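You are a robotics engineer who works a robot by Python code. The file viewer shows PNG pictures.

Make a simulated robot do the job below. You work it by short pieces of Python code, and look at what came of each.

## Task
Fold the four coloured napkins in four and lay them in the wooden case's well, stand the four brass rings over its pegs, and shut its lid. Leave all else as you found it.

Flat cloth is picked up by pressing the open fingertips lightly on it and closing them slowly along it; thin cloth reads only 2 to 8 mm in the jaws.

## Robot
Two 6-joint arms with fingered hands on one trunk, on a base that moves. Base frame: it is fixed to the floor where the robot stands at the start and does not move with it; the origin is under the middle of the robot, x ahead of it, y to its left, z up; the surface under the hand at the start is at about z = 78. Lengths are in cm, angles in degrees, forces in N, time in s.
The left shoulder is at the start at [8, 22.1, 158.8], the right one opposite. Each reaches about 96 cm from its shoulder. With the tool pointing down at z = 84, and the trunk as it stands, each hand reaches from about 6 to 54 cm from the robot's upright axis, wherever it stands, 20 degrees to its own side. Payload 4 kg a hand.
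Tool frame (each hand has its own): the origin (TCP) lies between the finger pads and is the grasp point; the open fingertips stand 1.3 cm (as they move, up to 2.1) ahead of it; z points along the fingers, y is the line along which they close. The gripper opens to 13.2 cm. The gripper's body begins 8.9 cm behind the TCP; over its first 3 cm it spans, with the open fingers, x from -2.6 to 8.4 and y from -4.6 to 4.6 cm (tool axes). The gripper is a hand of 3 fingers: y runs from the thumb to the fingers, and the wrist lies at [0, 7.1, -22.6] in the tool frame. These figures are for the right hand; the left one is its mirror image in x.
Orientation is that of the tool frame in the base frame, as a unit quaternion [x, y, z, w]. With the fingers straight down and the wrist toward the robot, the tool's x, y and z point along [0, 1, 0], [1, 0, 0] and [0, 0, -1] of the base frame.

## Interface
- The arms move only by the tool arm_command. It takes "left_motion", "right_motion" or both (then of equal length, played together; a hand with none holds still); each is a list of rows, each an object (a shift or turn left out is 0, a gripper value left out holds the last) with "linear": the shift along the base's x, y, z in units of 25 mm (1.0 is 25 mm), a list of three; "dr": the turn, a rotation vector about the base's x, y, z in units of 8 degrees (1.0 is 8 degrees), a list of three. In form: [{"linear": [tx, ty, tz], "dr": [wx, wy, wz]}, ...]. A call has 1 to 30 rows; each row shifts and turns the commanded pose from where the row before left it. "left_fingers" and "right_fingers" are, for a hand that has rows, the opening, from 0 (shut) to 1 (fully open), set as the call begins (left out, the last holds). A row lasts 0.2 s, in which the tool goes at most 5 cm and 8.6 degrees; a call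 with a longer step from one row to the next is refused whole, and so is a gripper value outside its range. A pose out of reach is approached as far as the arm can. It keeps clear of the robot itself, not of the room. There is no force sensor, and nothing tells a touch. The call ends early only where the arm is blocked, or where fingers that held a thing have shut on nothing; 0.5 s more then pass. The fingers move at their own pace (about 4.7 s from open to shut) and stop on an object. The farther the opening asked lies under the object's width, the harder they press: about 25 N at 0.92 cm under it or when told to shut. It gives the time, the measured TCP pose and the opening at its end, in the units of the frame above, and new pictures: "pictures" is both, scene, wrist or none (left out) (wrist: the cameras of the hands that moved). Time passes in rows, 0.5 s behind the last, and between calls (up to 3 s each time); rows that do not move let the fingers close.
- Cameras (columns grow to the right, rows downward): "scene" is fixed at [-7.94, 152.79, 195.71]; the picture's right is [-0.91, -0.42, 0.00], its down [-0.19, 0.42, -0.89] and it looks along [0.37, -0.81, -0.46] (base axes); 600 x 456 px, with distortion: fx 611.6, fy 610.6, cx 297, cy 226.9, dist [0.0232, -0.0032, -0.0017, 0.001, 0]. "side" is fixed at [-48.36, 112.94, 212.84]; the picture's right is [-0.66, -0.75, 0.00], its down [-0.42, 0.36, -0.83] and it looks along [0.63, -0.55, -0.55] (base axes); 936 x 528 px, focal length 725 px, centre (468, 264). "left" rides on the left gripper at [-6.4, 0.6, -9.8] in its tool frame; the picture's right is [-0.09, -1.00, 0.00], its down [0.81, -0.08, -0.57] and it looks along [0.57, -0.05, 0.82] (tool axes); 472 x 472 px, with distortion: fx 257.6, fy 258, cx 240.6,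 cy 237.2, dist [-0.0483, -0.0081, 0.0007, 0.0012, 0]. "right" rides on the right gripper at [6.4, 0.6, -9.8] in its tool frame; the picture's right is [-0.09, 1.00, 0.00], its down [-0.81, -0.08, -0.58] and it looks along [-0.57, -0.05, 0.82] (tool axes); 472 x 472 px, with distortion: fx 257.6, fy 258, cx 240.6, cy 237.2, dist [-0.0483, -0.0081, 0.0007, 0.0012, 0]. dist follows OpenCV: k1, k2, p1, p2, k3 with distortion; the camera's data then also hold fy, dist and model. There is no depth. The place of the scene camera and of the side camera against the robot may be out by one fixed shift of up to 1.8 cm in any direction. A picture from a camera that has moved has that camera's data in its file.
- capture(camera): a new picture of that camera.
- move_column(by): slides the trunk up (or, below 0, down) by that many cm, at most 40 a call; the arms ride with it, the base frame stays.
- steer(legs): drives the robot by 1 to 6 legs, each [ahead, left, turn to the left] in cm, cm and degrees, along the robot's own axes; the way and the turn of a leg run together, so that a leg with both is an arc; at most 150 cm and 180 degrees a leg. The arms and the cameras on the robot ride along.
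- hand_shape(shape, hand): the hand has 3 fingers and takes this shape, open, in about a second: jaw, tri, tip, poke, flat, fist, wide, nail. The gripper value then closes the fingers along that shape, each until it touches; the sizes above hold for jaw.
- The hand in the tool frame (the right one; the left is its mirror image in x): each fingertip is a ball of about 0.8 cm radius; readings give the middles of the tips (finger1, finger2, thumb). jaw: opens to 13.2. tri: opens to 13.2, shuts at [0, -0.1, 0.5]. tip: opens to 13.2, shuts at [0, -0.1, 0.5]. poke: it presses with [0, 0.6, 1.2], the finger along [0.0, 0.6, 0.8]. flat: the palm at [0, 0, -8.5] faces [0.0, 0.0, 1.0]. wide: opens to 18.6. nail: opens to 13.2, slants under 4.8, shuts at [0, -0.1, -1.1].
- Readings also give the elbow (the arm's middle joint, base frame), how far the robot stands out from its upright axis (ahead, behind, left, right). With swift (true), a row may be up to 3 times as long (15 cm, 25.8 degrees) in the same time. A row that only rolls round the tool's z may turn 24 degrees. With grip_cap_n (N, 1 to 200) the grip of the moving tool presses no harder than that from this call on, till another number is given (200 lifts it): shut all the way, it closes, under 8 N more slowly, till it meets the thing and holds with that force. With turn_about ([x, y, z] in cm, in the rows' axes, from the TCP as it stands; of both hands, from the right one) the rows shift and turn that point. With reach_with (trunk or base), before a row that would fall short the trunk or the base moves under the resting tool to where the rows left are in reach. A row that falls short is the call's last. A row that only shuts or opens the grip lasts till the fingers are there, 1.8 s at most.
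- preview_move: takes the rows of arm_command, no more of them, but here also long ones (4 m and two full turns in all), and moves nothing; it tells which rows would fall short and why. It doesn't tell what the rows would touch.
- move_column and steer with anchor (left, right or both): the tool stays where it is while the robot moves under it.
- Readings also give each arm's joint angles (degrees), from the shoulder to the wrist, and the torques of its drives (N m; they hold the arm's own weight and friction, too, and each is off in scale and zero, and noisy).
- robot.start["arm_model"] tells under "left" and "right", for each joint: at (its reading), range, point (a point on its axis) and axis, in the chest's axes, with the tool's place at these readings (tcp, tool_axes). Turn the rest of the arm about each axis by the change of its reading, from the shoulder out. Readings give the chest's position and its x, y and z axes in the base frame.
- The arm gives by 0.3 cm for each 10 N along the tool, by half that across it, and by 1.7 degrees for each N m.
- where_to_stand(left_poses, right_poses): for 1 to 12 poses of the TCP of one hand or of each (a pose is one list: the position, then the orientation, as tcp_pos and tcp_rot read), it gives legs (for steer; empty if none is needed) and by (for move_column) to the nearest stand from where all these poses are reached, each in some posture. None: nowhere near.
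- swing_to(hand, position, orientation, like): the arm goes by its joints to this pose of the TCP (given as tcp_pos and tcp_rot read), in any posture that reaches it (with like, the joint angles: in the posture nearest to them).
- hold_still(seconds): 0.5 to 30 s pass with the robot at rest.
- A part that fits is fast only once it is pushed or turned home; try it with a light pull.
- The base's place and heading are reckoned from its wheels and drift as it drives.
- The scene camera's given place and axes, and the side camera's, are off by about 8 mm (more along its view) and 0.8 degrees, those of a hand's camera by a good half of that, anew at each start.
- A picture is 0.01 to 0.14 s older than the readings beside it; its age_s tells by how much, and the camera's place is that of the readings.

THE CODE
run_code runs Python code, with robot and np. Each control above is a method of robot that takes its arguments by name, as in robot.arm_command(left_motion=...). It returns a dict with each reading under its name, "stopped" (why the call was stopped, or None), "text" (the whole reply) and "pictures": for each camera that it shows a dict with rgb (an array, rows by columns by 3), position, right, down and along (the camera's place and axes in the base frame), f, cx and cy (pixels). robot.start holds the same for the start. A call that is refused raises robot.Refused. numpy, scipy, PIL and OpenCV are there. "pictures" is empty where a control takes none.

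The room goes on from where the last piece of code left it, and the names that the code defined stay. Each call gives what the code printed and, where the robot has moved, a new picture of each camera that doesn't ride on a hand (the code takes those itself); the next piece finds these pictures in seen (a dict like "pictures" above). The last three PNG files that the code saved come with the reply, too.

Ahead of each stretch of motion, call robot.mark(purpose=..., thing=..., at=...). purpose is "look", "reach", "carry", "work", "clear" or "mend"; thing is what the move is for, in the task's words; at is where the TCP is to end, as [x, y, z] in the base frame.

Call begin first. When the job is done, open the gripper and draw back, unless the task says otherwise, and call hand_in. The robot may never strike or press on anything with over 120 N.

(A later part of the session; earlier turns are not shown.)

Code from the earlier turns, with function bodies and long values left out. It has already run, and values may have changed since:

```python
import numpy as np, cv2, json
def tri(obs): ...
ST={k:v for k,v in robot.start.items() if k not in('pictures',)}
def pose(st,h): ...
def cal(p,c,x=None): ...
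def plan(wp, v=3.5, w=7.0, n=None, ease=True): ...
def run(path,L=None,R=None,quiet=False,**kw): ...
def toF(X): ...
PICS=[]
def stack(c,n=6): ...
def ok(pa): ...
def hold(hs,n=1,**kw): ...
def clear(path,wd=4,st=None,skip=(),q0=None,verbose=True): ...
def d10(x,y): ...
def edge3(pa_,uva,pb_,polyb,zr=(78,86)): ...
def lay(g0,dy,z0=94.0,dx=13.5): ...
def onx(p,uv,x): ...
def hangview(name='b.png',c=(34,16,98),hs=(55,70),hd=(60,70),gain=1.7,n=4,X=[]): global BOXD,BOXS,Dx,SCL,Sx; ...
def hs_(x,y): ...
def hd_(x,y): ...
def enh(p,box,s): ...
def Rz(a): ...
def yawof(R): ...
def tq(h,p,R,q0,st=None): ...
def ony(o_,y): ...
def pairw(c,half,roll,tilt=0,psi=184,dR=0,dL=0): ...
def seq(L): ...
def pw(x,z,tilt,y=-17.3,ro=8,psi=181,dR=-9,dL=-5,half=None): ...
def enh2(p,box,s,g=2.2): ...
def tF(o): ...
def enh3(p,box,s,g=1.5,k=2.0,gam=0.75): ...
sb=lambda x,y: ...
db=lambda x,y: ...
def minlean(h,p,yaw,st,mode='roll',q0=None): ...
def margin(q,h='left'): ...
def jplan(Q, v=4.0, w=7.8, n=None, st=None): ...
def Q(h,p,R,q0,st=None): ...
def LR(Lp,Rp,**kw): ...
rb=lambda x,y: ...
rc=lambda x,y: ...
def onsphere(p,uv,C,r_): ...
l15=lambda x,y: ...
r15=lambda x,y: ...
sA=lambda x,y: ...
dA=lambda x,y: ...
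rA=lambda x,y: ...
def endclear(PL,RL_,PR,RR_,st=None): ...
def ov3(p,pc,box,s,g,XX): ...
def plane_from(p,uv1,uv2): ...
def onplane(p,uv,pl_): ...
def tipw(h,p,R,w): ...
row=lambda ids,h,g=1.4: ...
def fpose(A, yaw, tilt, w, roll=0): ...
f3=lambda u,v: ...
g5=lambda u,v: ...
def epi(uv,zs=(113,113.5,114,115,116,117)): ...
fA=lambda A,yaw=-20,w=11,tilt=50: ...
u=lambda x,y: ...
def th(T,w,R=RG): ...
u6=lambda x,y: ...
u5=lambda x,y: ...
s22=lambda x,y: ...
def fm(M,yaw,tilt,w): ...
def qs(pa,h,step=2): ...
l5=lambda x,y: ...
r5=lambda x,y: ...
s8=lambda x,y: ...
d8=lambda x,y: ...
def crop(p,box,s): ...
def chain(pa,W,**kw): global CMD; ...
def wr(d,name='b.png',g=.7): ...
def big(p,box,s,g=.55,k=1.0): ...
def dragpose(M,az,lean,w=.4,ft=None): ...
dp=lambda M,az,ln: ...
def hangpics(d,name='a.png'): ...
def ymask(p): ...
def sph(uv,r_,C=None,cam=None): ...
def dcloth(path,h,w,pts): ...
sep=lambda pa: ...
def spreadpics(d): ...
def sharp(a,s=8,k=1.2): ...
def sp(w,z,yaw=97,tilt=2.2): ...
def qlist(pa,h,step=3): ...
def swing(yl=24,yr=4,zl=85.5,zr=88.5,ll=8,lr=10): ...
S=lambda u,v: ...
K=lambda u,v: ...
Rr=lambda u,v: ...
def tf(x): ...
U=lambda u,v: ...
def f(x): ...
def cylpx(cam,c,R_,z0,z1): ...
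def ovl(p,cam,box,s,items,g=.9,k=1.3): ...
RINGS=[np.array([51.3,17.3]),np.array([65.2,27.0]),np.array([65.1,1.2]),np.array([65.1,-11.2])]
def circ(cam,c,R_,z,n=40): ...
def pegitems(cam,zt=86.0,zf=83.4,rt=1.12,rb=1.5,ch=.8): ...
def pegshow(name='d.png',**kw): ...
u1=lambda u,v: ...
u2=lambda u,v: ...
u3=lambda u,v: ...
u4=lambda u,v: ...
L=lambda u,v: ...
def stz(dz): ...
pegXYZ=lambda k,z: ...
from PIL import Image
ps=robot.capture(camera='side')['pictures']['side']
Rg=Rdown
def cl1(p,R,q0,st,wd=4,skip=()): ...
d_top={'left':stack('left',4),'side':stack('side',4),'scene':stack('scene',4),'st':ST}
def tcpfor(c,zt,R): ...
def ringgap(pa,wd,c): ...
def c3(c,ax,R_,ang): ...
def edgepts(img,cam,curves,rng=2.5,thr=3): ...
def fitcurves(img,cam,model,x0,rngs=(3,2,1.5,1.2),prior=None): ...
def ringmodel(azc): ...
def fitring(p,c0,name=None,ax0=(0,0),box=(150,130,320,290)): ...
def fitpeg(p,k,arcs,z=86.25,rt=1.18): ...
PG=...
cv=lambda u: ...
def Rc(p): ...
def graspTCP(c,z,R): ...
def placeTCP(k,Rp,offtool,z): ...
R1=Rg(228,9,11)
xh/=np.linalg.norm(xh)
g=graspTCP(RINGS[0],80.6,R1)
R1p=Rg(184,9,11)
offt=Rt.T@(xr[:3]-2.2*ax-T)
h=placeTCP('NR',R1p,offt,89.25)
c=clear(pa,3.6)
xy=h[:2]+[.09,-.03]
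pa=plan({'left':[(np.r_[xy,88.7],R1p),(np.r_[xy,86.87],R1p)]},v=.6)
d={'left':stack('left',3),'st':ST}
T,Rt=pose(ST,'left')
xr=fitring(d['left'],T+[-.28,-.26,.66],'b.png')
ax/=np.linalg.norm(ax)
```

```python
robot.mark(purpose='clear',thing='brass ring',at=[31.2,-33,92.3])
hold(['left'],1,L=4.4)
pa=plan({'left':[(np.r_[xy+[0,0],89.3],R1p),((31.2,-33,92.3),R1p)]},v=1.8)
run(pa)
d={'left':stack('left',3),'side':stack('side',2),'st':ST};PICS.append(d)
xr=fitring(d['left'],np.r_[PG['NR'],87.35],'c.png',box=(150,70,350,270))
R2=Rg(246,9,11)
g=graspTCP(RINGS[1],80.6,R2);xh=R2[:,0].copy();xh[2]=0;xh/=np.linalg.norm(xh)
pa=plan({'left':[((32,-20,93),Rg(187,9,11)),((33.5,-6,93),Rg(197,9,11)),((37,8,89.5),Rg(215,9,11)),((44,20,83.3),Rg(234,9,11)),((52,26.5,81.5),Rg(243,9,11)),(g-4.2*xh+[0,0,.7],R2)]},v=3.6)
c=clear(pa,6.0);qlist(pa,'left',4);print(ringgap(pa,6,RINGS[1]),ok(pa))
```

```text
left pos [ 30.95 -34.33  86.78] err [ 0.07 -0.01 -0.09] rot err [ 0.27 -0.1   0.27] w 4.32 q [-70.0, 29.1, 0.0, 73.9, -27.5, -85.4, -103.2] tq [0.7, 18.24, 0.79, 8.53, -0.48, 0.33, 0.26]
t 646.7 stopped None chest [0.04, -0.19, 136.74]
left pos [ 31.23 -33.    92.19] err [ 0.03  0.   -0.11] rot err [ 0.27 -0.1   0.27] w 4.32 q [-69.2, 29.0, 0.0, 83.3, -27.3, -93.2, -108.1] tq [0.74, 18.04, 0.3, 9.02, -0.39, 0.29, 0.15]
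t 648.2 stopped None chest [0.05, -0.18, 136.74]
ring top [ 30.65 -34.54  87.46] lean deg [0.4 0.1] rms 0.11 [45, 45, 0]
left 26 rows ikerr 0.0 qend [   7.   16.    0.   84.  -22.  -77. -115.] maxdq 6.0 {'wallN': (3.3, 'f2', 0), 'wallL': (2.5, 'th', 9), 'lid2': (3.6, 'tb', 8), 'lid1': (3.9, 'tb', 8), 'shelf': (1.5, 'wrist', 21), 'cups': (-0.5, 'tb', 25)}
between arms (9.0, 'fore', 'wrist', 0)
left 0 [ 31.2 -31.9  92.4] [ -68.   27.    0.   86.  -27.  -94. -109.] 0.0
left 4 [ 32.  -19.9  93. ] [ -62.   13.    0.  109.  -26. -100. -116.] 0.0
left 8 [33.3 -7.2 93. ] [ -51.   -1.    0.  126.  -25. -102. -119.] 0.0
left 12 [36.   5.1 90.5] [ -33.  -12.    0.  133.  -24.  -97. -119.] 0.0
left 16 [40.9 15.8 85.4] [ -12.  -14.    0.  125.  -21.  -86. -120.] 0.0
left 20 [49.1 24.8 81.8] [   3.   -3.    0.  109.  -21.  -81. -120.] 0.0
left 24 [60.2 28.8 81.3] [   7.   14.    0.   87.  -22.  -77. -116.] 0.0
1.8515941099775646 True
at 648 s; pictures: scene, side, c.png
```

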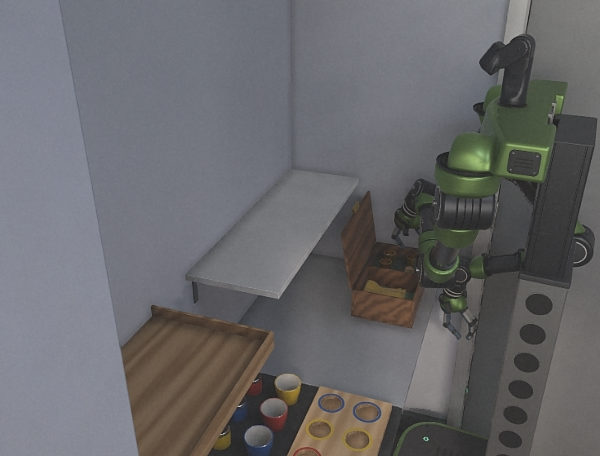

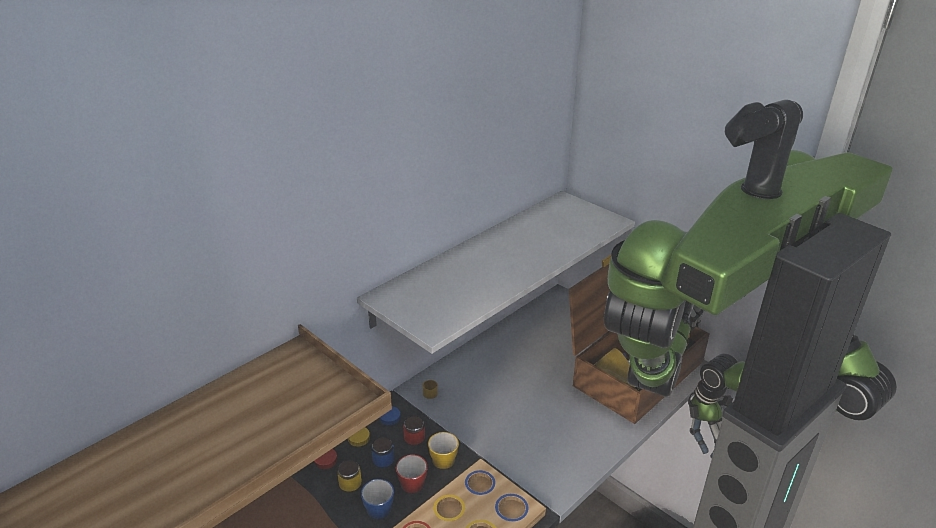

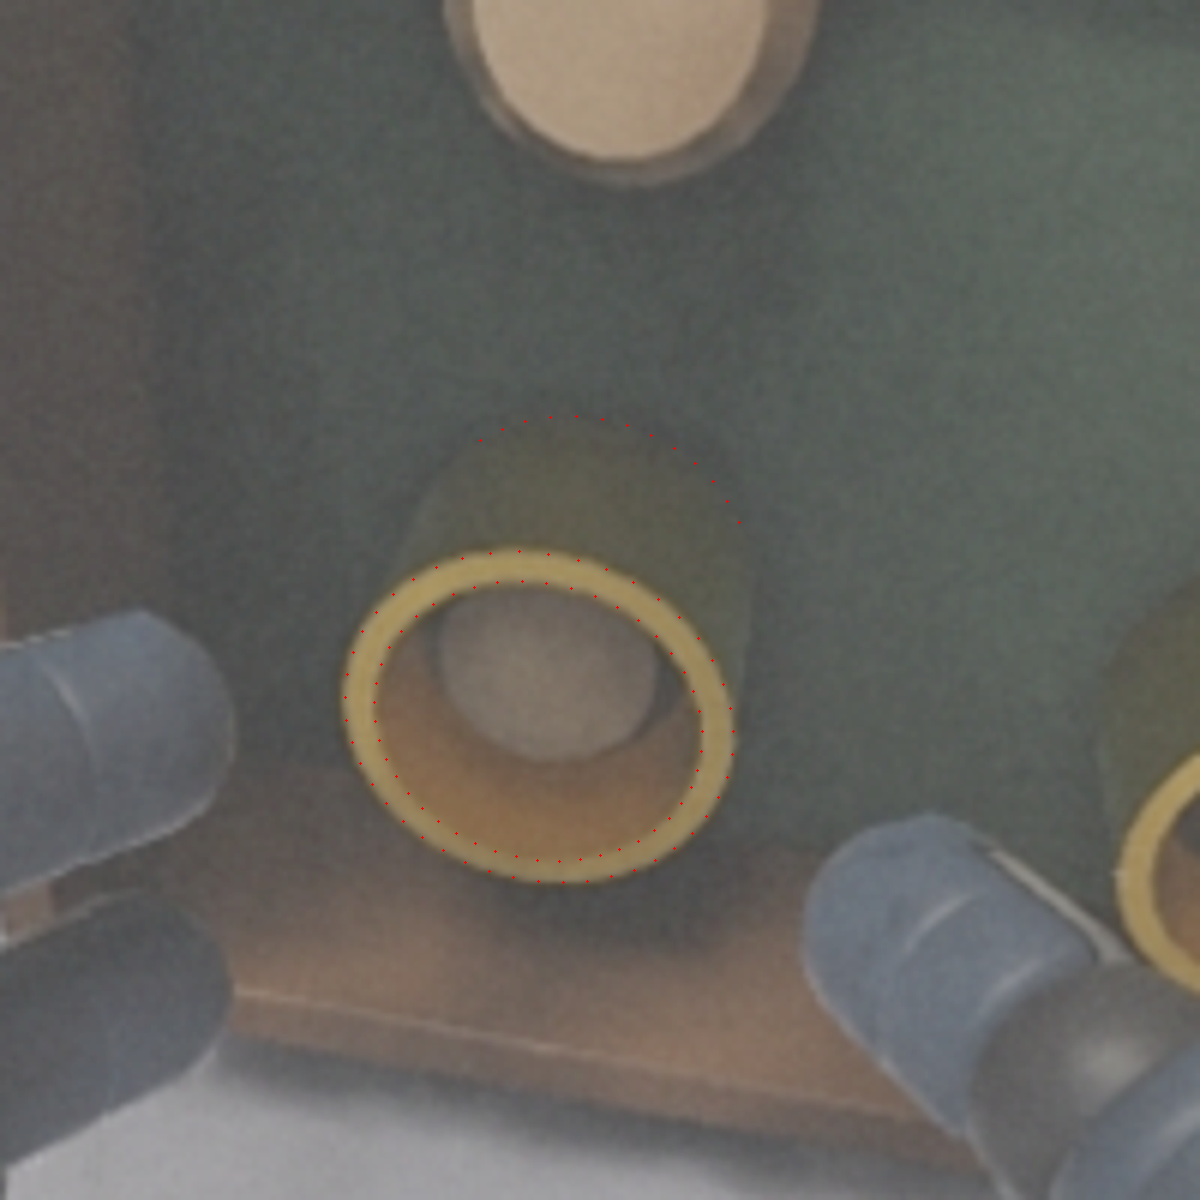

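```python
R2=Rg(264,9,11)
g=graspTCP(RINGS[1],80.6,R2);xh=R2[:,0].copy();xh[2]=0;xh/=np.linalg.norm(xh)
pa=plan({'left':[((32,-20,93),Rg(188,9,11)),((33.5,-6,93),Rg(200,9,11)),((37,8,89.5),Rg(221,9,11)),((43.5,19.5,83.3),Rg(244,9,11)),((51.5,25.5,81.5),Rg(258,9,11)),(g-4.2*xh+[0,0,.7],R2)]},v=3.6)
c=clear(pa,6.0);qlist(pa,'left',5);print(ringgap(pa,6,RINGS[1]))
if c>0.2 and ok(pa):
    robot.mark(purpose='reach',thing='brass ring',at=g.round(1).tolist())
    run(pa,L=6.0)
    d={'left':stack('left',3),'st':ST};PICS.append(d)
    xr=fitring(d['left'],np.r_[RINGS[1],81.1],'a.png',box=(130,160,330,360))
```

```text
left 25 rows ikerr 0.0 qend [  3.  16.   0.  84. -29. -86. -96.] maxdq 7.0 {'wallN': (3.3, 'f2', 0), 'wallL': (2.4, 'th', 8), 'lid2': (3.7, 'tb', 8), 'lid1': (3.9, 'tb', 8), 'shelf': (1.5, 'wrist', 21), 'cups': (0.3, 'tb', 24)}
between arms (9.0, 'fore', 'wrist', 0)
left 0 [ 31.2 -31.8  92.4] [ -68.   27.    0.   87.  -27.  -94. -109.] 0.0
left 5 [ 32.3 -16.2  93. ] [ -60.    9.    0.  115.  -27. -102. -115.] 0.0
left 10 [34.7 -0.  92.2] [ -42.   -8.    0.  132.  -27. -103. -115.] 0.0
left 15 [40.  14.5 86.1] [ -16.  -14.    0.  126.  -25.  -91. -112.] 0.0
left 20 [51.  25.3 81.5] [   2.    1.    0.  104.  -28.  -88. -103.] 0.0
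1.8515941099775646
left pos [61.05 27.78 81.22] err [ 0.1   0.13 -0.08] rot err [-0.13  0.05  0.15] w 5.9 q [3.1, 16.1, 0.0, 84.3, -29.2, -86.1, -96.0] tq [0.1, 14.15, 0.45, 8.47, -0.57, 0.34, 0.23]
t 653.8 stopped None chest [0.13, 0.02, 136.74]
ring top [64.97 26.94 81.17] lean deg [3.9 1. ] rms 0.37 [33, 30, 13]
at 654 s; pictures: scene, side, a.png
```

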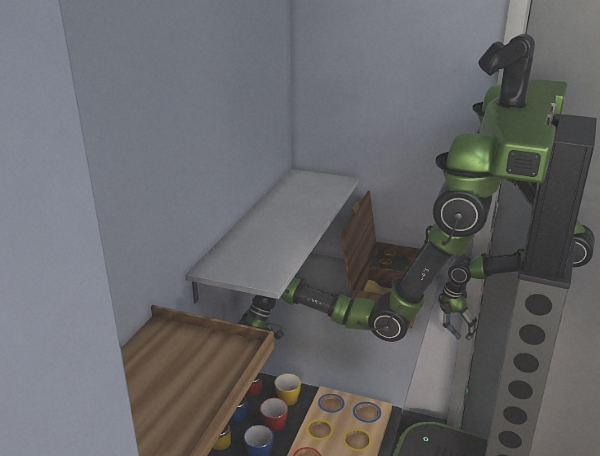

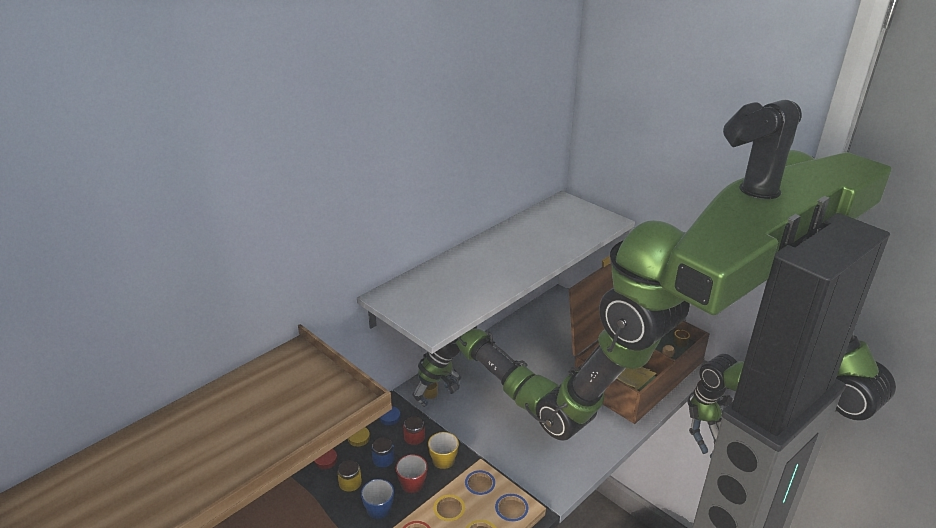

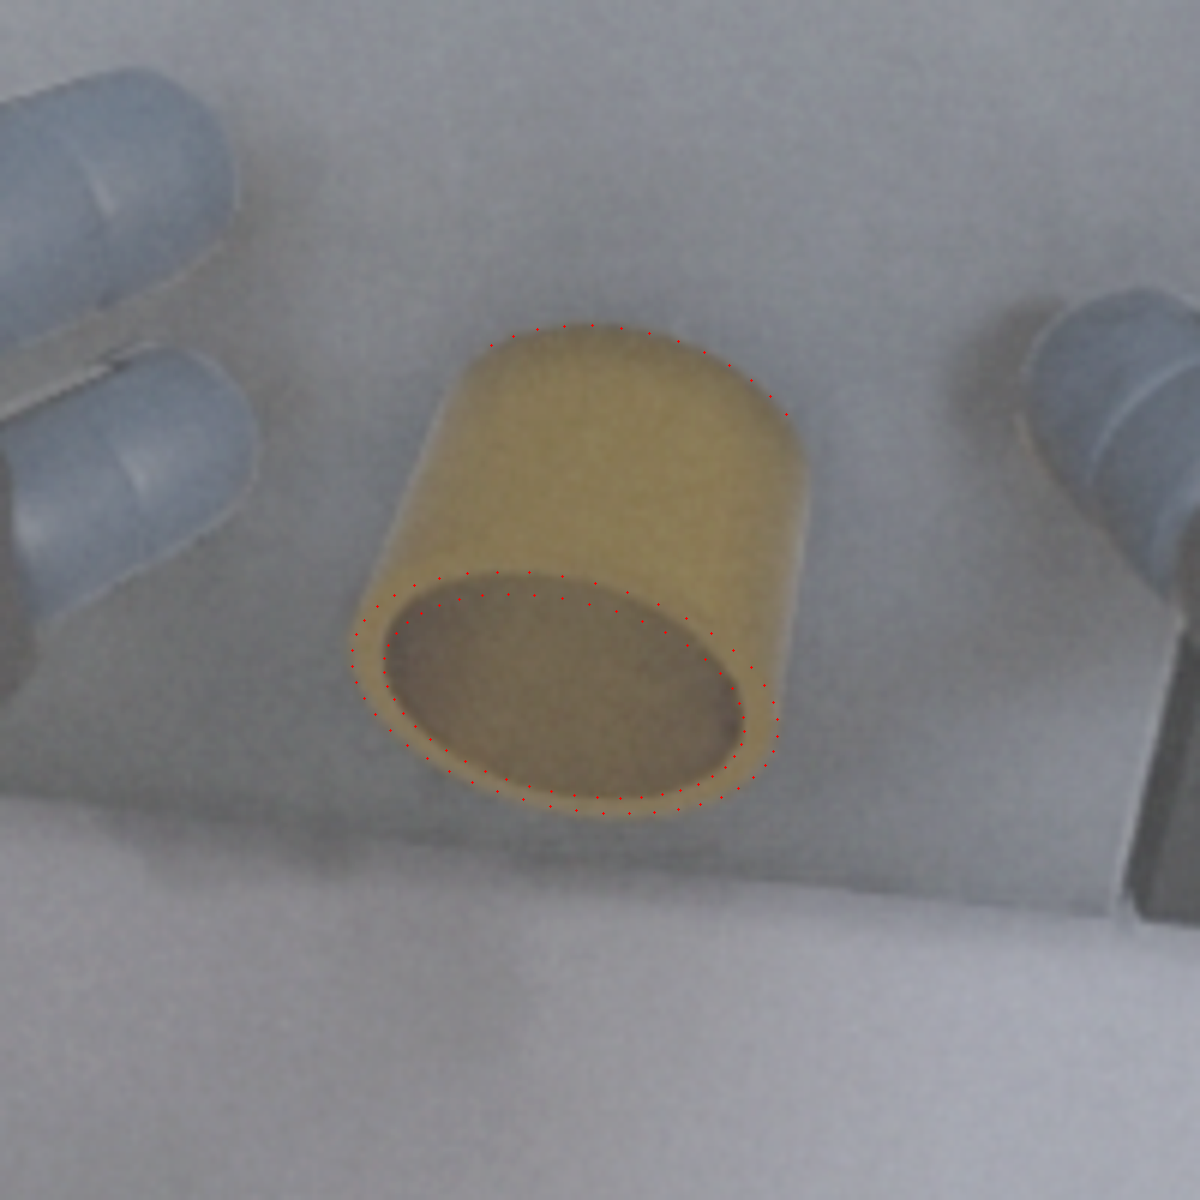

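```python
xr=fitring(d['left'],np.array([64.85,26.92,81.12]))
RINGS[1]=xr[:2].copy()
g=graspTCP(RINGS[1],80.58,R2)-[.08,.12,0]
pa=plan({'left':[(g-1.5*xh+[0,0,.3],R2),(g,R2)]},v=1.5)
c=clear(pa,6.0);print(ringgap(pa,6,RINGS[1]),tipw('left',g,R2,3.6))
if c>.2 and ok(pa) and abs(xr[3])<.03:
    run(pa)
    hold(['left'],1,L=0,grip_cap_n=10)
    d={'left':stack('left',3),'st':ST};PICS.append(d);T,Rt=pose(ST,'left')
    xr=fitring(d['left'],np.r_[RINGS[1],81.1],'b.png',box=(130,110,330,310));print((xr[:3]-T).round(2),ST['left_fingertips'])
```

```text
ring top [64.91 26.91 81.12] lean deg [-0.3  0.4] rms 0.18 [33, 45, 13]
left 4 rows ikerr 0.0 qend [  2.  23.   0.  74. -30. -83. -93.] maxdq 4.0 {'shelf': (1.7, 'wrist', 0), 'cups': (0.5, 'tb', 0)}
between arms (33.8, 'upper', 'upper', 0)
0.7395304607411222 [[65.8 24.3 80.7]
 [63.4 24.5 80.3]
 [65.1 29.7 79.8]]
left pos [64.82 27.14 80.5 ] err [ 0.06  0.01 -0.08] rot err [-0.02 -0.07  0.17] w 5.9 q [2.2, 22.2, 0.0, 74.3, -29.7, -83.0, -93.0] tq [0.33, 15.82, 0.61, 8.72, -0.56, 0.2, 0.28]
t 656.0 stopped None chest [0.15, 0.01, 136.74]
left pos [64.8  27.13 80.5 ] err [ 0.04  0.   -0.08] rot err [-0.02 -0.07  0.17] w 3.35 q [2.2, 22.1, 0.0, 74.4, -29.7, -83.0, -93.0] tq [0.44, 16.22, 0.57, 8.43, -0.59, 0.3, 0.29]
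t 658.0 stopped None chest [0.15, 0.01, 136.74]
ring top [65.   26.79 81.16] lean deg [0.2 0.8] rms 0.2 [36, 45, 13]
[ 0.2  -0.34  0.66] [[-1.13, 2.37, 0.46], [1.17, 2.84, 0.52], [-0.07, -2.48, 0.43]]
at 658 s; pictures: scene, side, b.png
```

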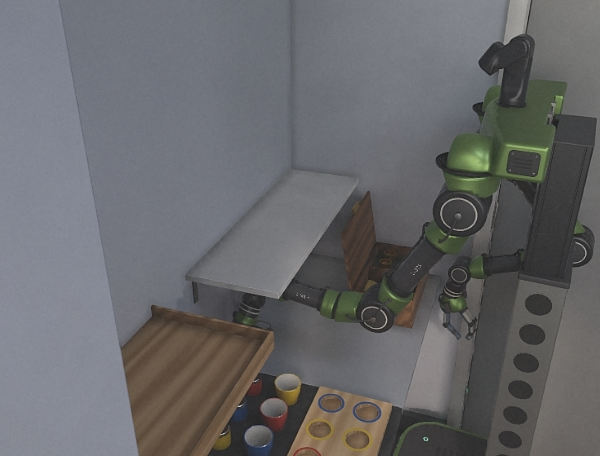

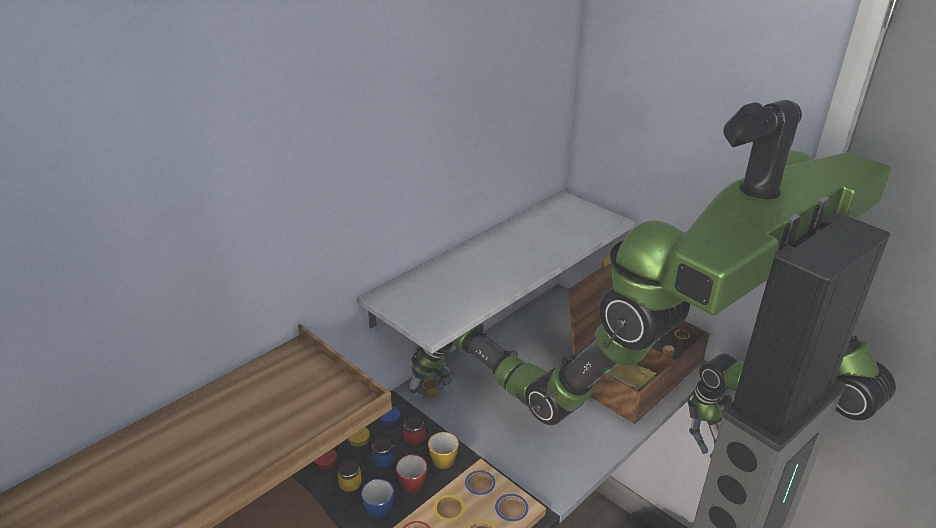

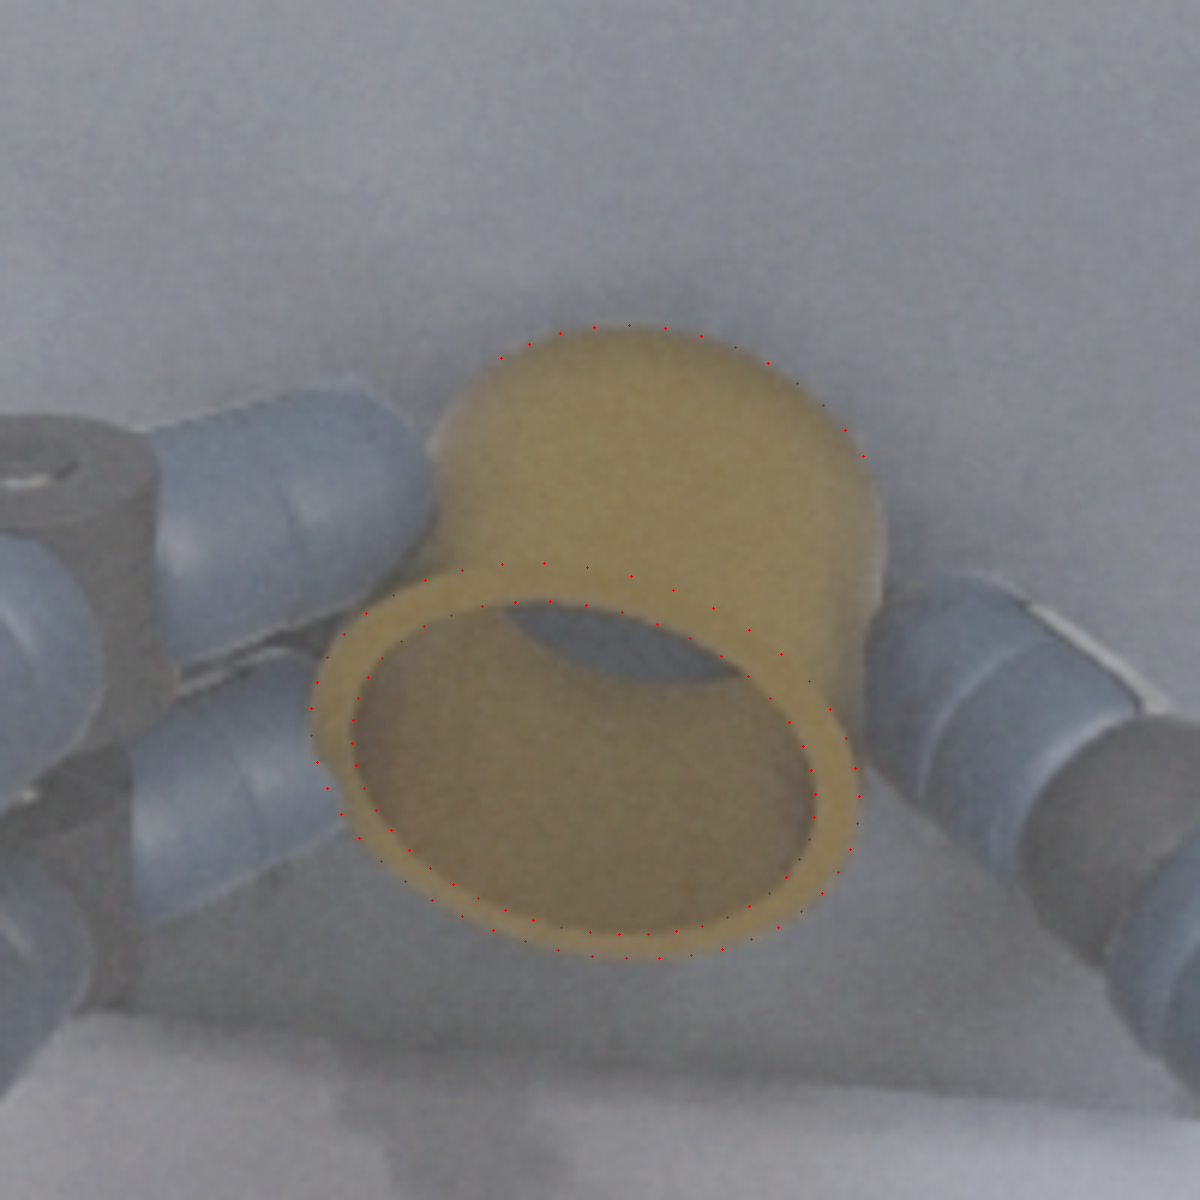

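```python
ax=np.array([xr[3],xr[4],1]);ax/=np.linalg.norm(ax)
offt=Rt.T@(xr[:3]-2.2*ax-T)
h=placeTCP('NL',R1p,offt,89.25);print(h)
pa=plan({'left':[((64,26.8,81.5),R2),((52,23,81.7),Rg(256,9,11)),((43,15.5,84.5),Rg(240,9,11)),((36.3,4,92.4),Rg(218,9,11)),((33,-8,94),Rg(200,9,11)),((31.2,-20,93),Rg(188,9,11)),(h+[.1,1.0,2.0],R1p),(h,R1p)]},v=3.3)
c=clear(pa,3.6);qlist(pa,'left',4)
if c>1 and ok(pa):
    robot.mark(purpose='carry',thing='brass ring',at=[30.3,-27.9,86.8])
    run(pa)
    d={'left':stack('left',3),'st':ST};PICS.append(d);T,Rt=pose(ST,'left')
    xr=fitring(d['left'],T+Rt@offt+[0,0,2.2]);ax=np.array([xr[3],xr[4],1]);ax/=np.linalg.norm(ax)
    print('rel',(xr[:3]-T).round(2),'bottom',(xr[:3]-3*ax).round(2),PG['NL'])
    cam=cal(d['left'],'left')
    Image.fromarray(ovl(d['left'],cam,(60,40,380,320),4,pegitems(cam,86.25,84.3,1.2,1.6),.7,1.2)).save('a.png')
```

```text
[ 30.33 -27.88  89.25]
left 27 rows ikerr 0.0 qend [ -68.   20.    0.   92.  -26.  -92. -109.] maxdq 7.0 {'shelf': (1.3, 'wrist', 4), 'cups': (2.1, 'tb', 0), 'wallL': (3.5, 'th', 17), 'wallN': (1.7, 'f2', 26), 'div': (2.2, 'f2', 26)}
between arms (8.5, 'f2', 'wrist', 25)
left 0 [64.1 26.9 81.5] [  2.  21.   0.  77. -30. -85. -94.] 0.0
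left 4 [53.4 23.6 81.7] [  -1.    4.    0.  101.  -28.  -88. -100.] 0.0
left 8 [44.  16.6 84. ] [ -12.   -9.    0.  119.  -27.  -91. -106.] 0.0
left 12 [38.1  8.1 90.3] [ -28.  -11.    0.  131.  -27. -100. -112.] 0.0
left 16 [34.3 -2.4 93.6] [ -46.   -4.    0.  131.  -28. -106. -114.] 0.0
left 20 [ 32.  -14.2  93.7] [ -59.    7.    0.  119.  -28. -104. -114.] 0.0
left 24 [ 30.5 -26.2  91.7] [ -67.   19.    0.   98.  -27.  -96. -112.] 0.0
left pos [ 30.29 -27.98  89.18] err [-0.04 -0.1  -0.07] rot err [ 0.09 -0.29  0.06] w 3.38 q [-68.2, 19.9, 0.0, 92.3, -27.0, -92.4, -108.9] tq [0.92, 15.49, 0.42, 8.71, -0.38, 0.32, 0.15]
t 664.5 stopped None chest [0.04, -0.16, 136.74]
ring top [ 29.96 -28.3   89.85] lean deg [ 1.6 -0.7] rms 0.2 [44, 45, 9]
rel [-0.33 -0.32  0.67] bottom [ 29.87 -28.26  86.86] [ 30.03 -28.19]
at 665 s; pictures: scene, side, a.png
```

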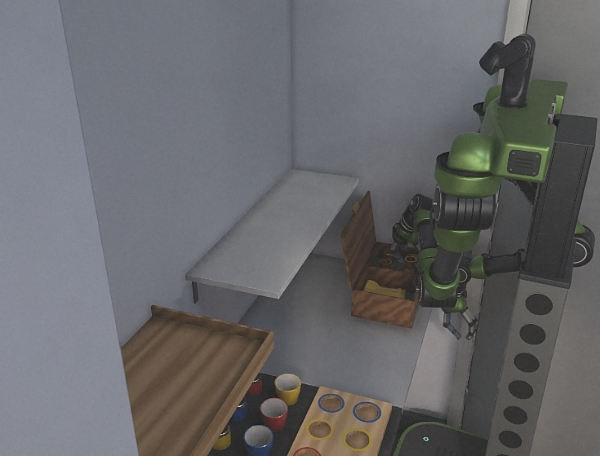

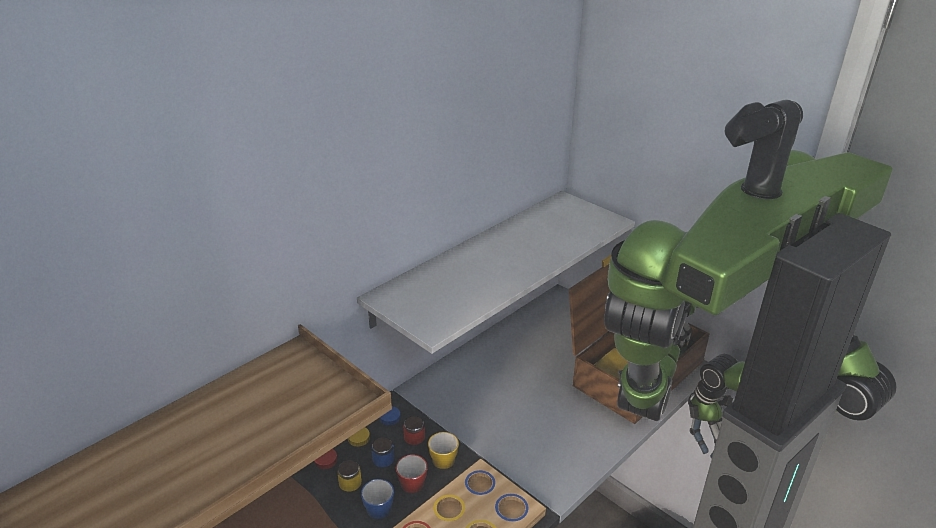

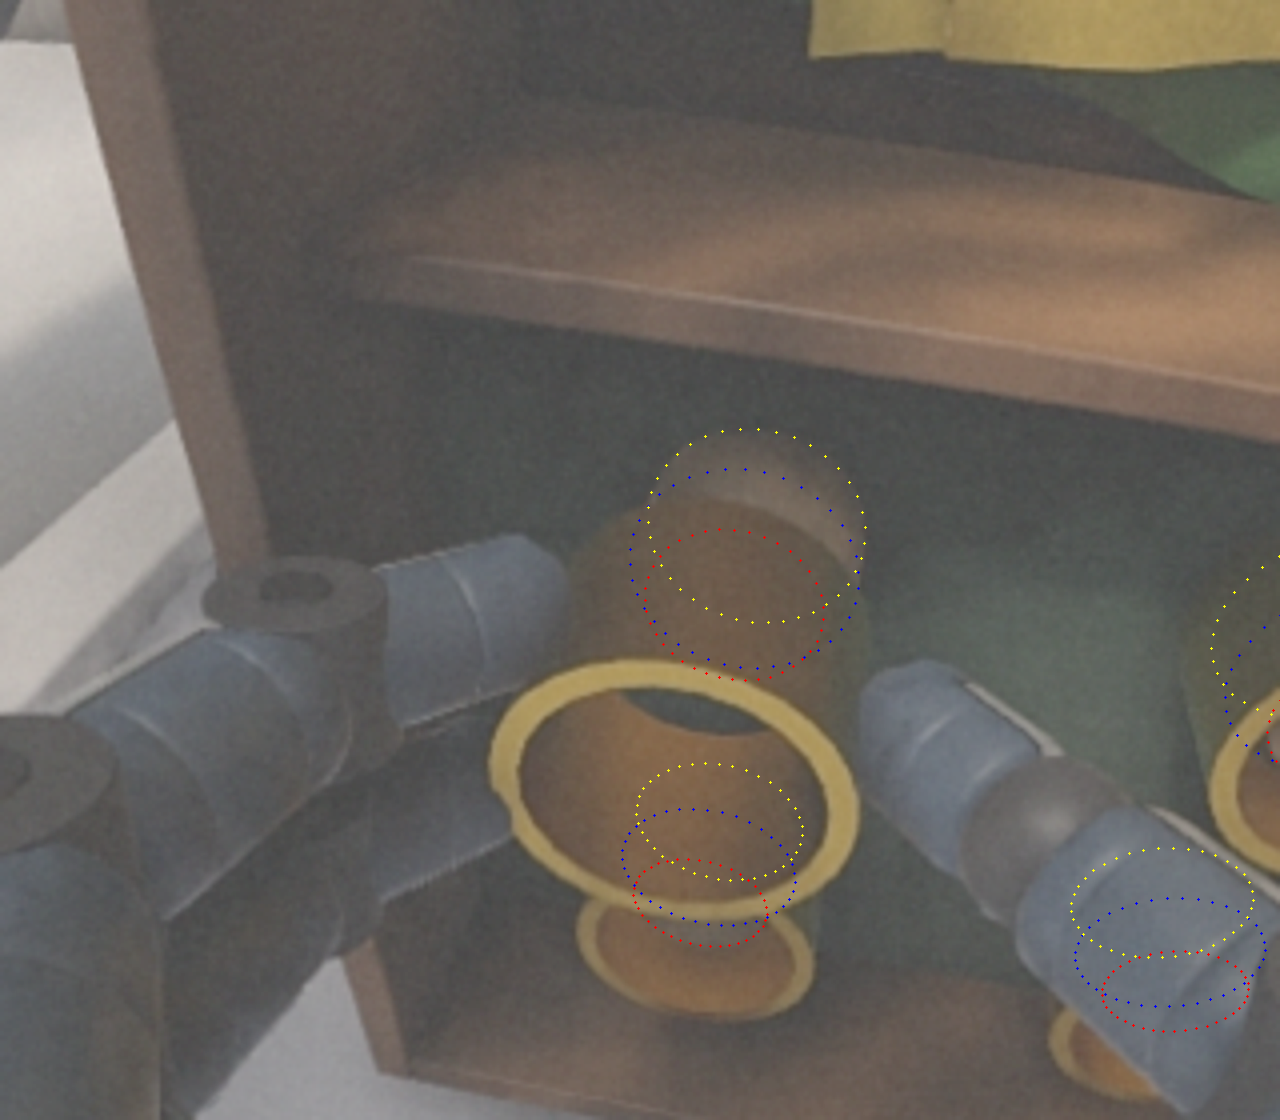

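```python
xy=h[:2]+[.07,.04]
pa=plan({'left':[(np.r_[xy,88.7],R1p),(np.r_[xy,86.85],R1p)]},v=.6)
print(clear(pa,3.5))
run(pa)
d={'left':stack('left',3),'st':ST};PICS.append(d);T,Rt=pose(ST,'left')
xr=fitring(d['left'],T+[-.33,-.32,.67],'b.png');ax=np.array([xr[3],xr[4],1]);ax/=np.linalg.norm(ax)
print('rel',(xr[:3]-T).round(2),'bottom',(xr[:3]-3*ax).round(2),PG['NL'],ST['left_fingertips'])
```

```text
left 6 rows ikerr 0.0 qend [ -68.   19.    0.   90.  -26.  -89. -108.] maxdq 1.0 {'wallN': (1.0, 'f2', 5), 'div': (0.9, 'f2', 5)}
between arms (8.6, 'f2', 'wrist', 0)
0.9146255520956323
left pos [ 30.42 -27.87  86.79] err [ 0.02 -0.03 -0.06] rot err [ 0.09 -0.29  0.06] w 3.38 q [-68.1, 18.9, 0.0, 89.7, -26.9, -89.0, -107.4] tq [0.27, 14.94, 0.75, 8.41, -0.52, 0.44, 0.28]
t 666.1 stopped None chest [0.04, -0.16, 136.74]
ring top [ 30.08 -28.18  87.48] lean deg [ 1.6 -0.8] rms 0.17 [44, 45, 8]
rel [-0.34 -0.31  0.69] bottom [ 30.   -28.14  84.48] [ 30.03 -28.19] [[-1.21, 2.29, 0.48], [1.23, 2.75, 0.46], [-0.07, -2.48, 0.43]]
at 666 s; pictures: scene, side, b.png
```

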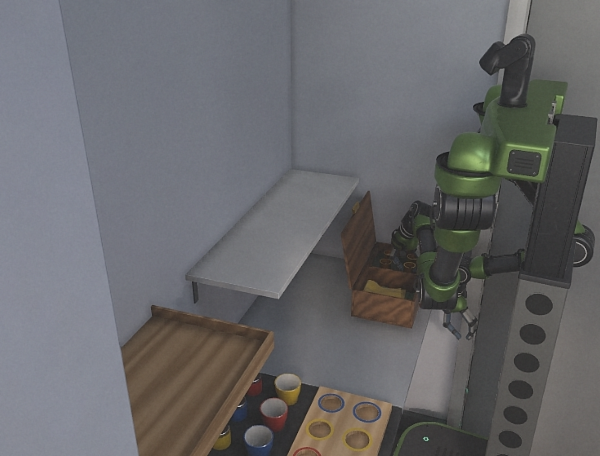

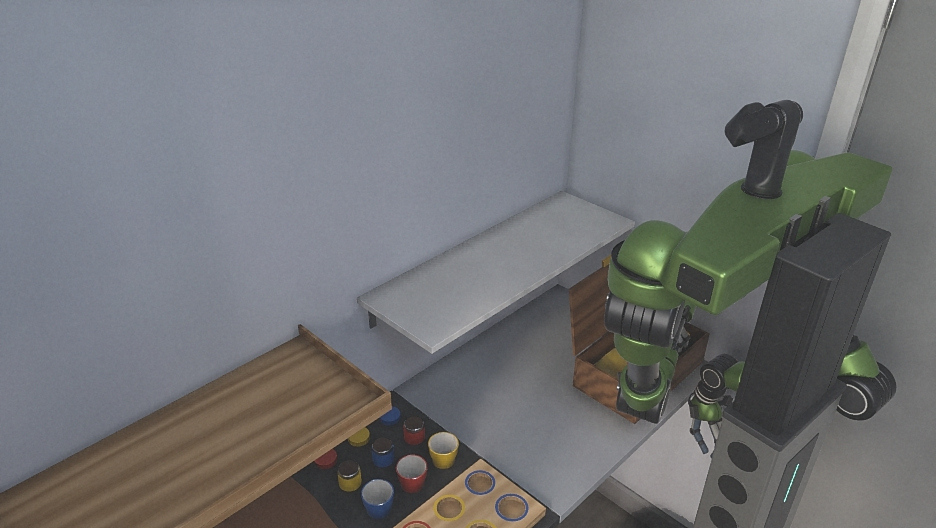

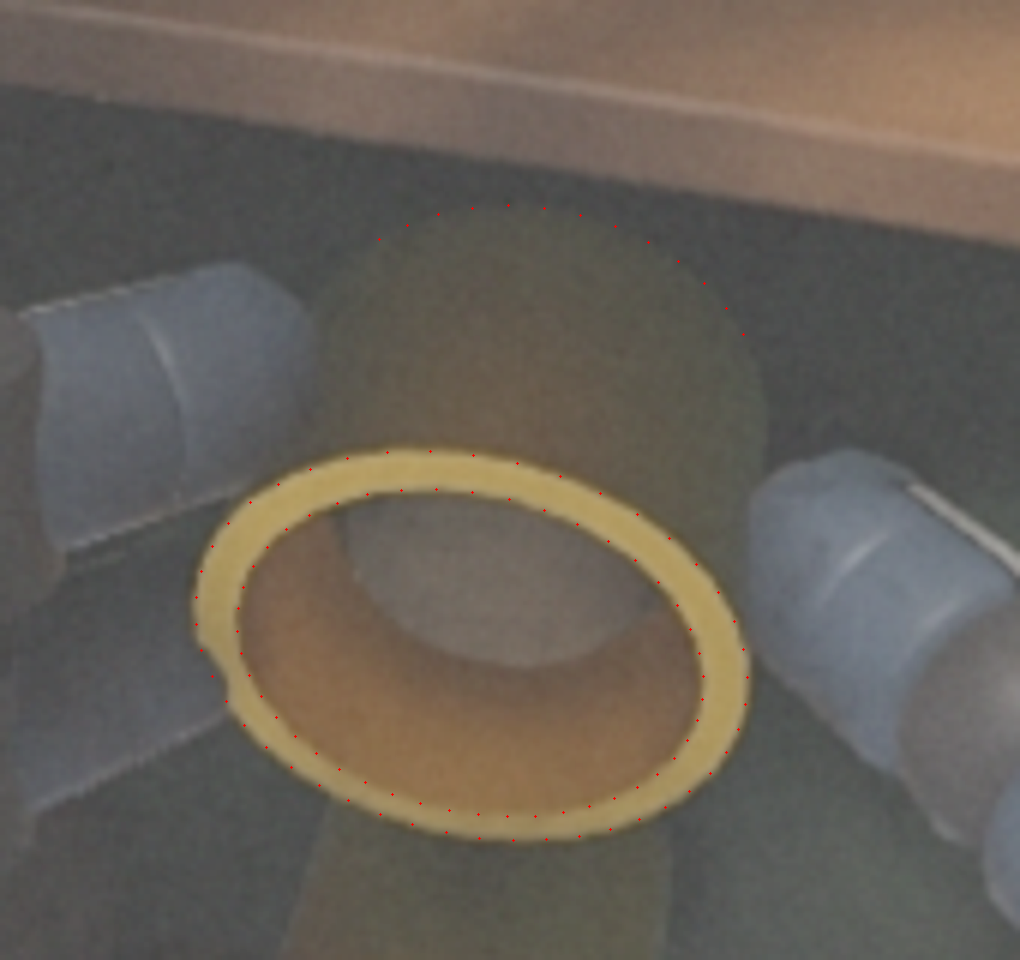

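```python
robot.mark(purpose='clear',thing='brass ring',at=[31,-26,96])
hold(['left'],1,L=4.4)
pa=plan({'left':[(np.r_[xy,89.3],R1p),((31,-26,96),R1p)]},v=2.2)
print(clear(pa,4.4))
run(pa)
dl={'left':stack('left',4),'side':stack('side',4),'scene':stack('scene',4),'st':ST};PICS.append(dl)
for k in ('NL','FL'): fitring(dl['left'],np.r_[PG[k],87.4])
Image.fromarray(big(dl['left'],(0,0,472,472),2,.7,1.15)).save('c.png')
a=big(d_top['left'],(230,300,340,420),8,.7,1.1);b=big(d_top['side'],(560,230,660,310),10,.7,1.2);c_=big(d_top['scene'],(330,180,400,250),12,.7,1.2)
Image.fromarray(a).save('a.png')
a2=big(dl['scene'],(330,180,400,250),12,.7,1.2)
Image.fromarray(a2).save('d.png')
```

```text
left pos [ 30.41 -27.86  86.8 ] err [ 0.01 -0.02 -0.05] rot err [ 0.09 -0.29  0.06] w 4.39 q [-68.1, 18.9, 0.0, 89.7, -26.9, -89.1, -107.4] tq [0.5, 15.22, 0.54, 8.61, -0.44, 0.39, 0.21]
t 667.2 stopped None chest [0.04, -0.15, 136.74]
left 6 rows ikerr 0.0 qend [ -66.   21.    0.  102.  -26. -102. -116.] maxdq 3.0 {'wallN': (1.0, 'f2', 0), 'div': (1.2, 'f2', 0)}
between arms (8.4, 'f2', 'wrist', 1)
1.6024963184401115
left pos [ 31.06 -26.05  95.91] err [ 0.06 -0.05 -0.09] rot err [ 0.09 -0.29  0.06] w 4.43 q [-66.5, 21.5, 0.0, 101.9, -26.9, -101.6, -115.3] tq [0.96, 16.03, 0.87, 8.03, -0.42, 0.27, 0.26]
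t 668.8 stopped None chest [0.04, -0.15, 136.74]
ring top [ 30.05 -28.15  87.44] lean deg [0.5 0.5] rms 0.15 [45, 45, 2]
ring top [ 38.29 -27.45  87.43] lean deg [0.3 0.4] rms 0.14 [45, 45, 2]
at 669 s; pictures: scene, side, c.png, a.png, d.png
```

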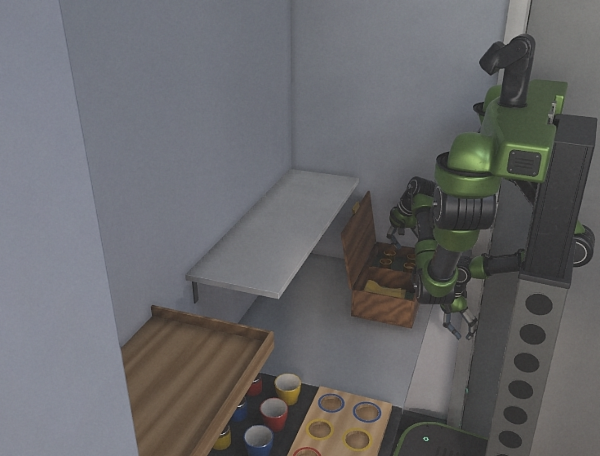

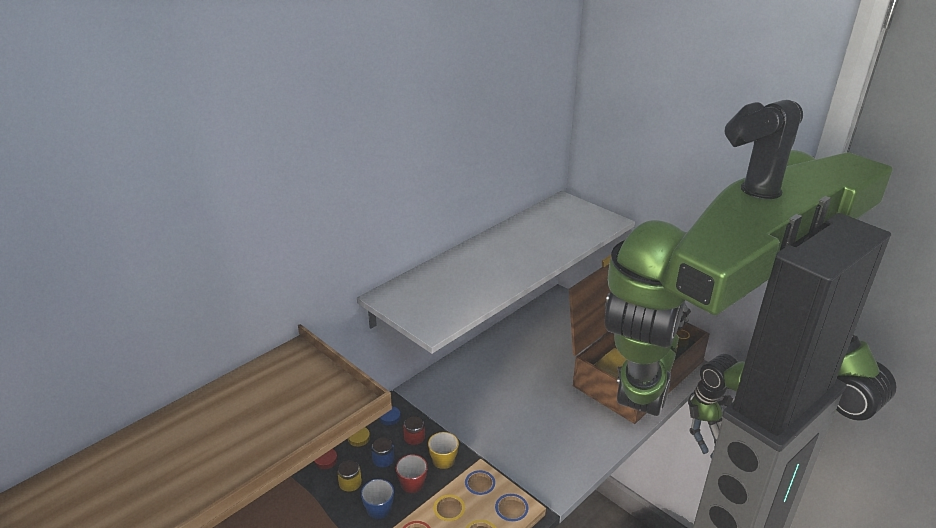

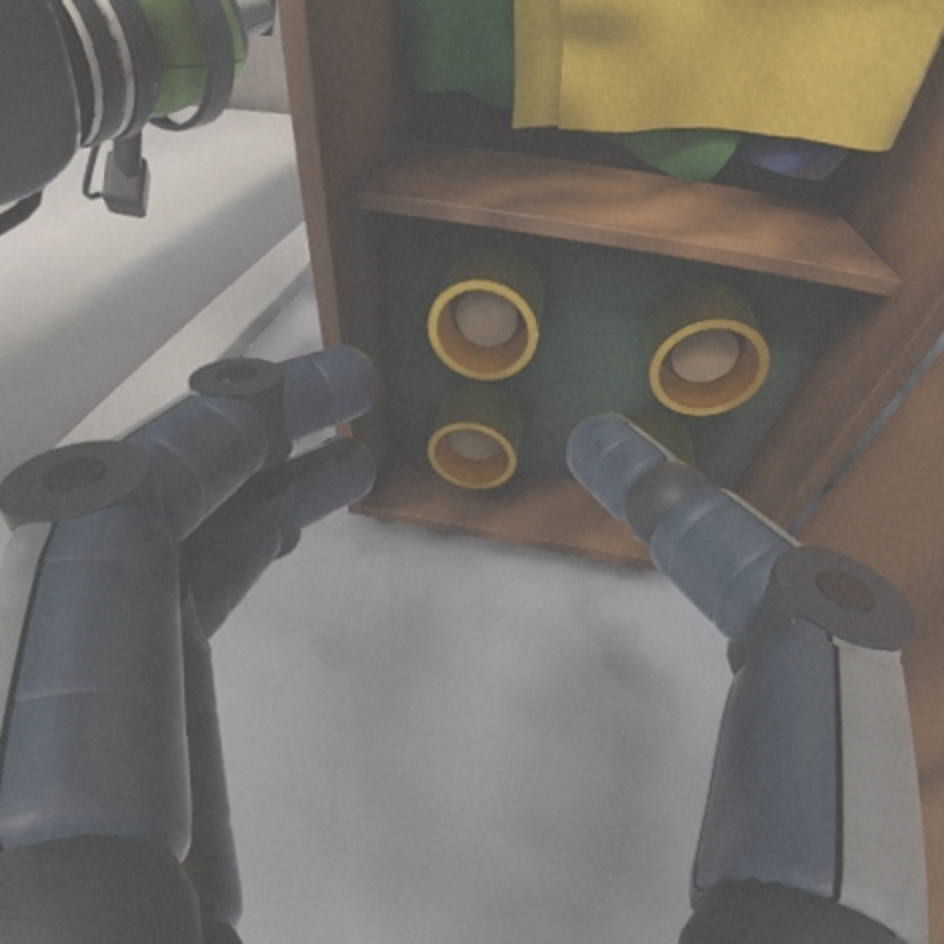

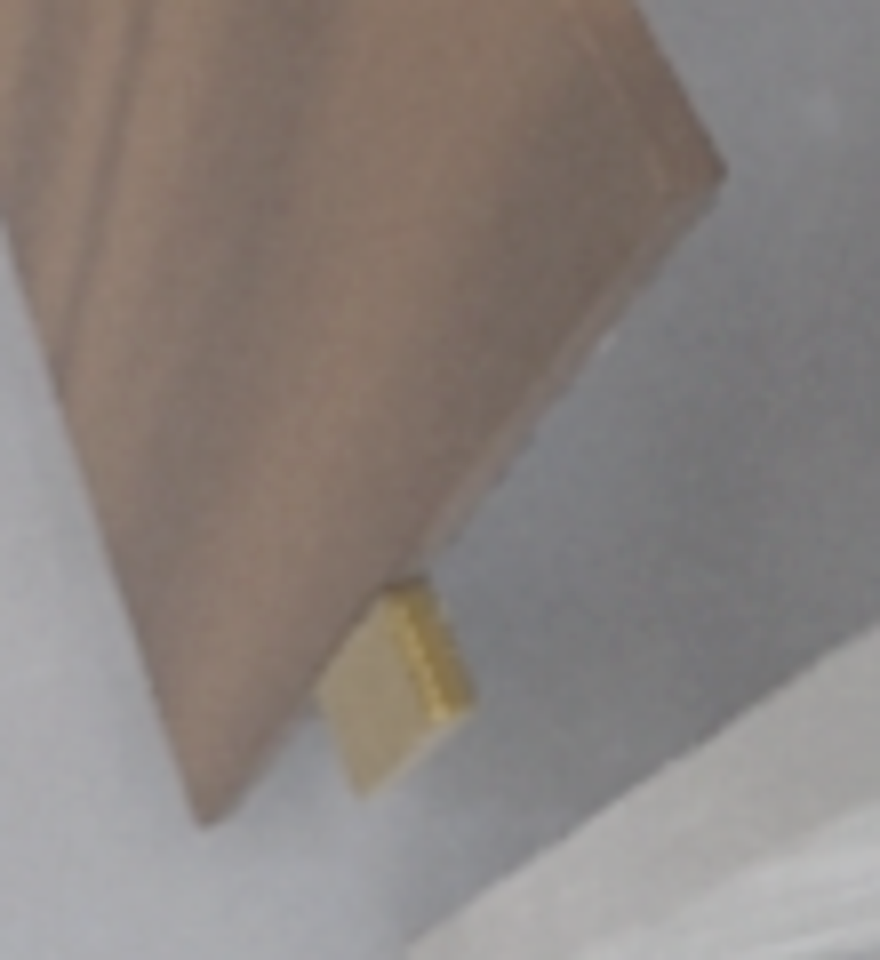

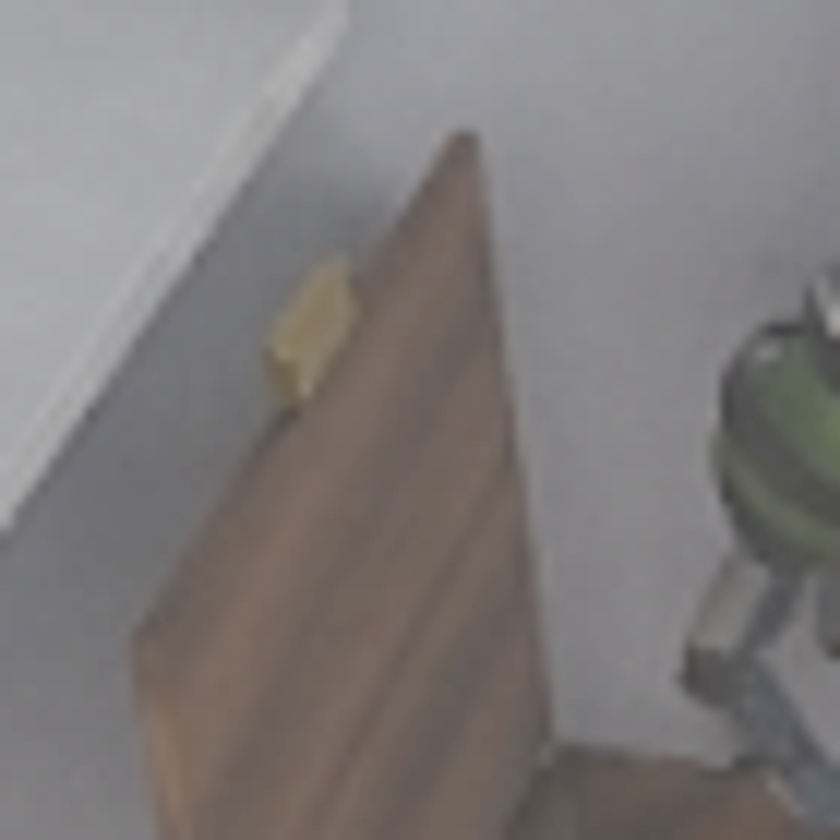

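```python
cL=cal(d_top['left'],'left');cS=cal(d_top['side'],'side');cC=cal(d_top['scene'],'scene')
# find a side picture where the tab is visible
S0=ps;cS0=cal(ps,'side')
Image.fromarray(big(ps,(555,240,645,380),8,.7,1.2)).save('b.png')
Image.fromarray(big(d_top['left'],(200,150,340,420),4,.7,1.1)).save('c.png')
l=lambda u:(np.array(u,float)+.5)/8+[230,300]-.5
s_=lambda u:(np.array(u,float)+.5)/12+[330,180]-.5
for nm,a,b in [('TL outer',(727,175),(132,645)),('TR inner',(203,830),(476,132)),('tab L in top',(440,722),(290,365)),('tab R in top',(362,798),(345,258)),('tab L in base',(388,592),(302,405)),('tab L out top',(475,708),(266,355))]:
    r=tri([(cL,l(a)),(cC,s_(b))]);X=r[0] if isinstance(r,tuple) else r
    print(nm,toF(X).round(2),r[1] if isinstance(r,tuple) else '')
```

```text
TL outer [ 46.27  -6.83 108.14] [0.03, 0.03]
TR inner [ 45.9  -40.41 108.34] [0.02, 0.02]
tab L in top [ 45.62 -19.13 110.55] [0.05, 0.05]
tab R in top [ 46.23 -26.86 110.19] [0.03, 0.03]
tab L in base [ 45.86 -21.3  108.3 ] [0.01, 0.01]
tab L out top [ 46.51 -20.09 110.26] [0.09, 0.09]
at 669 s; pictures: b.png, c.png
```

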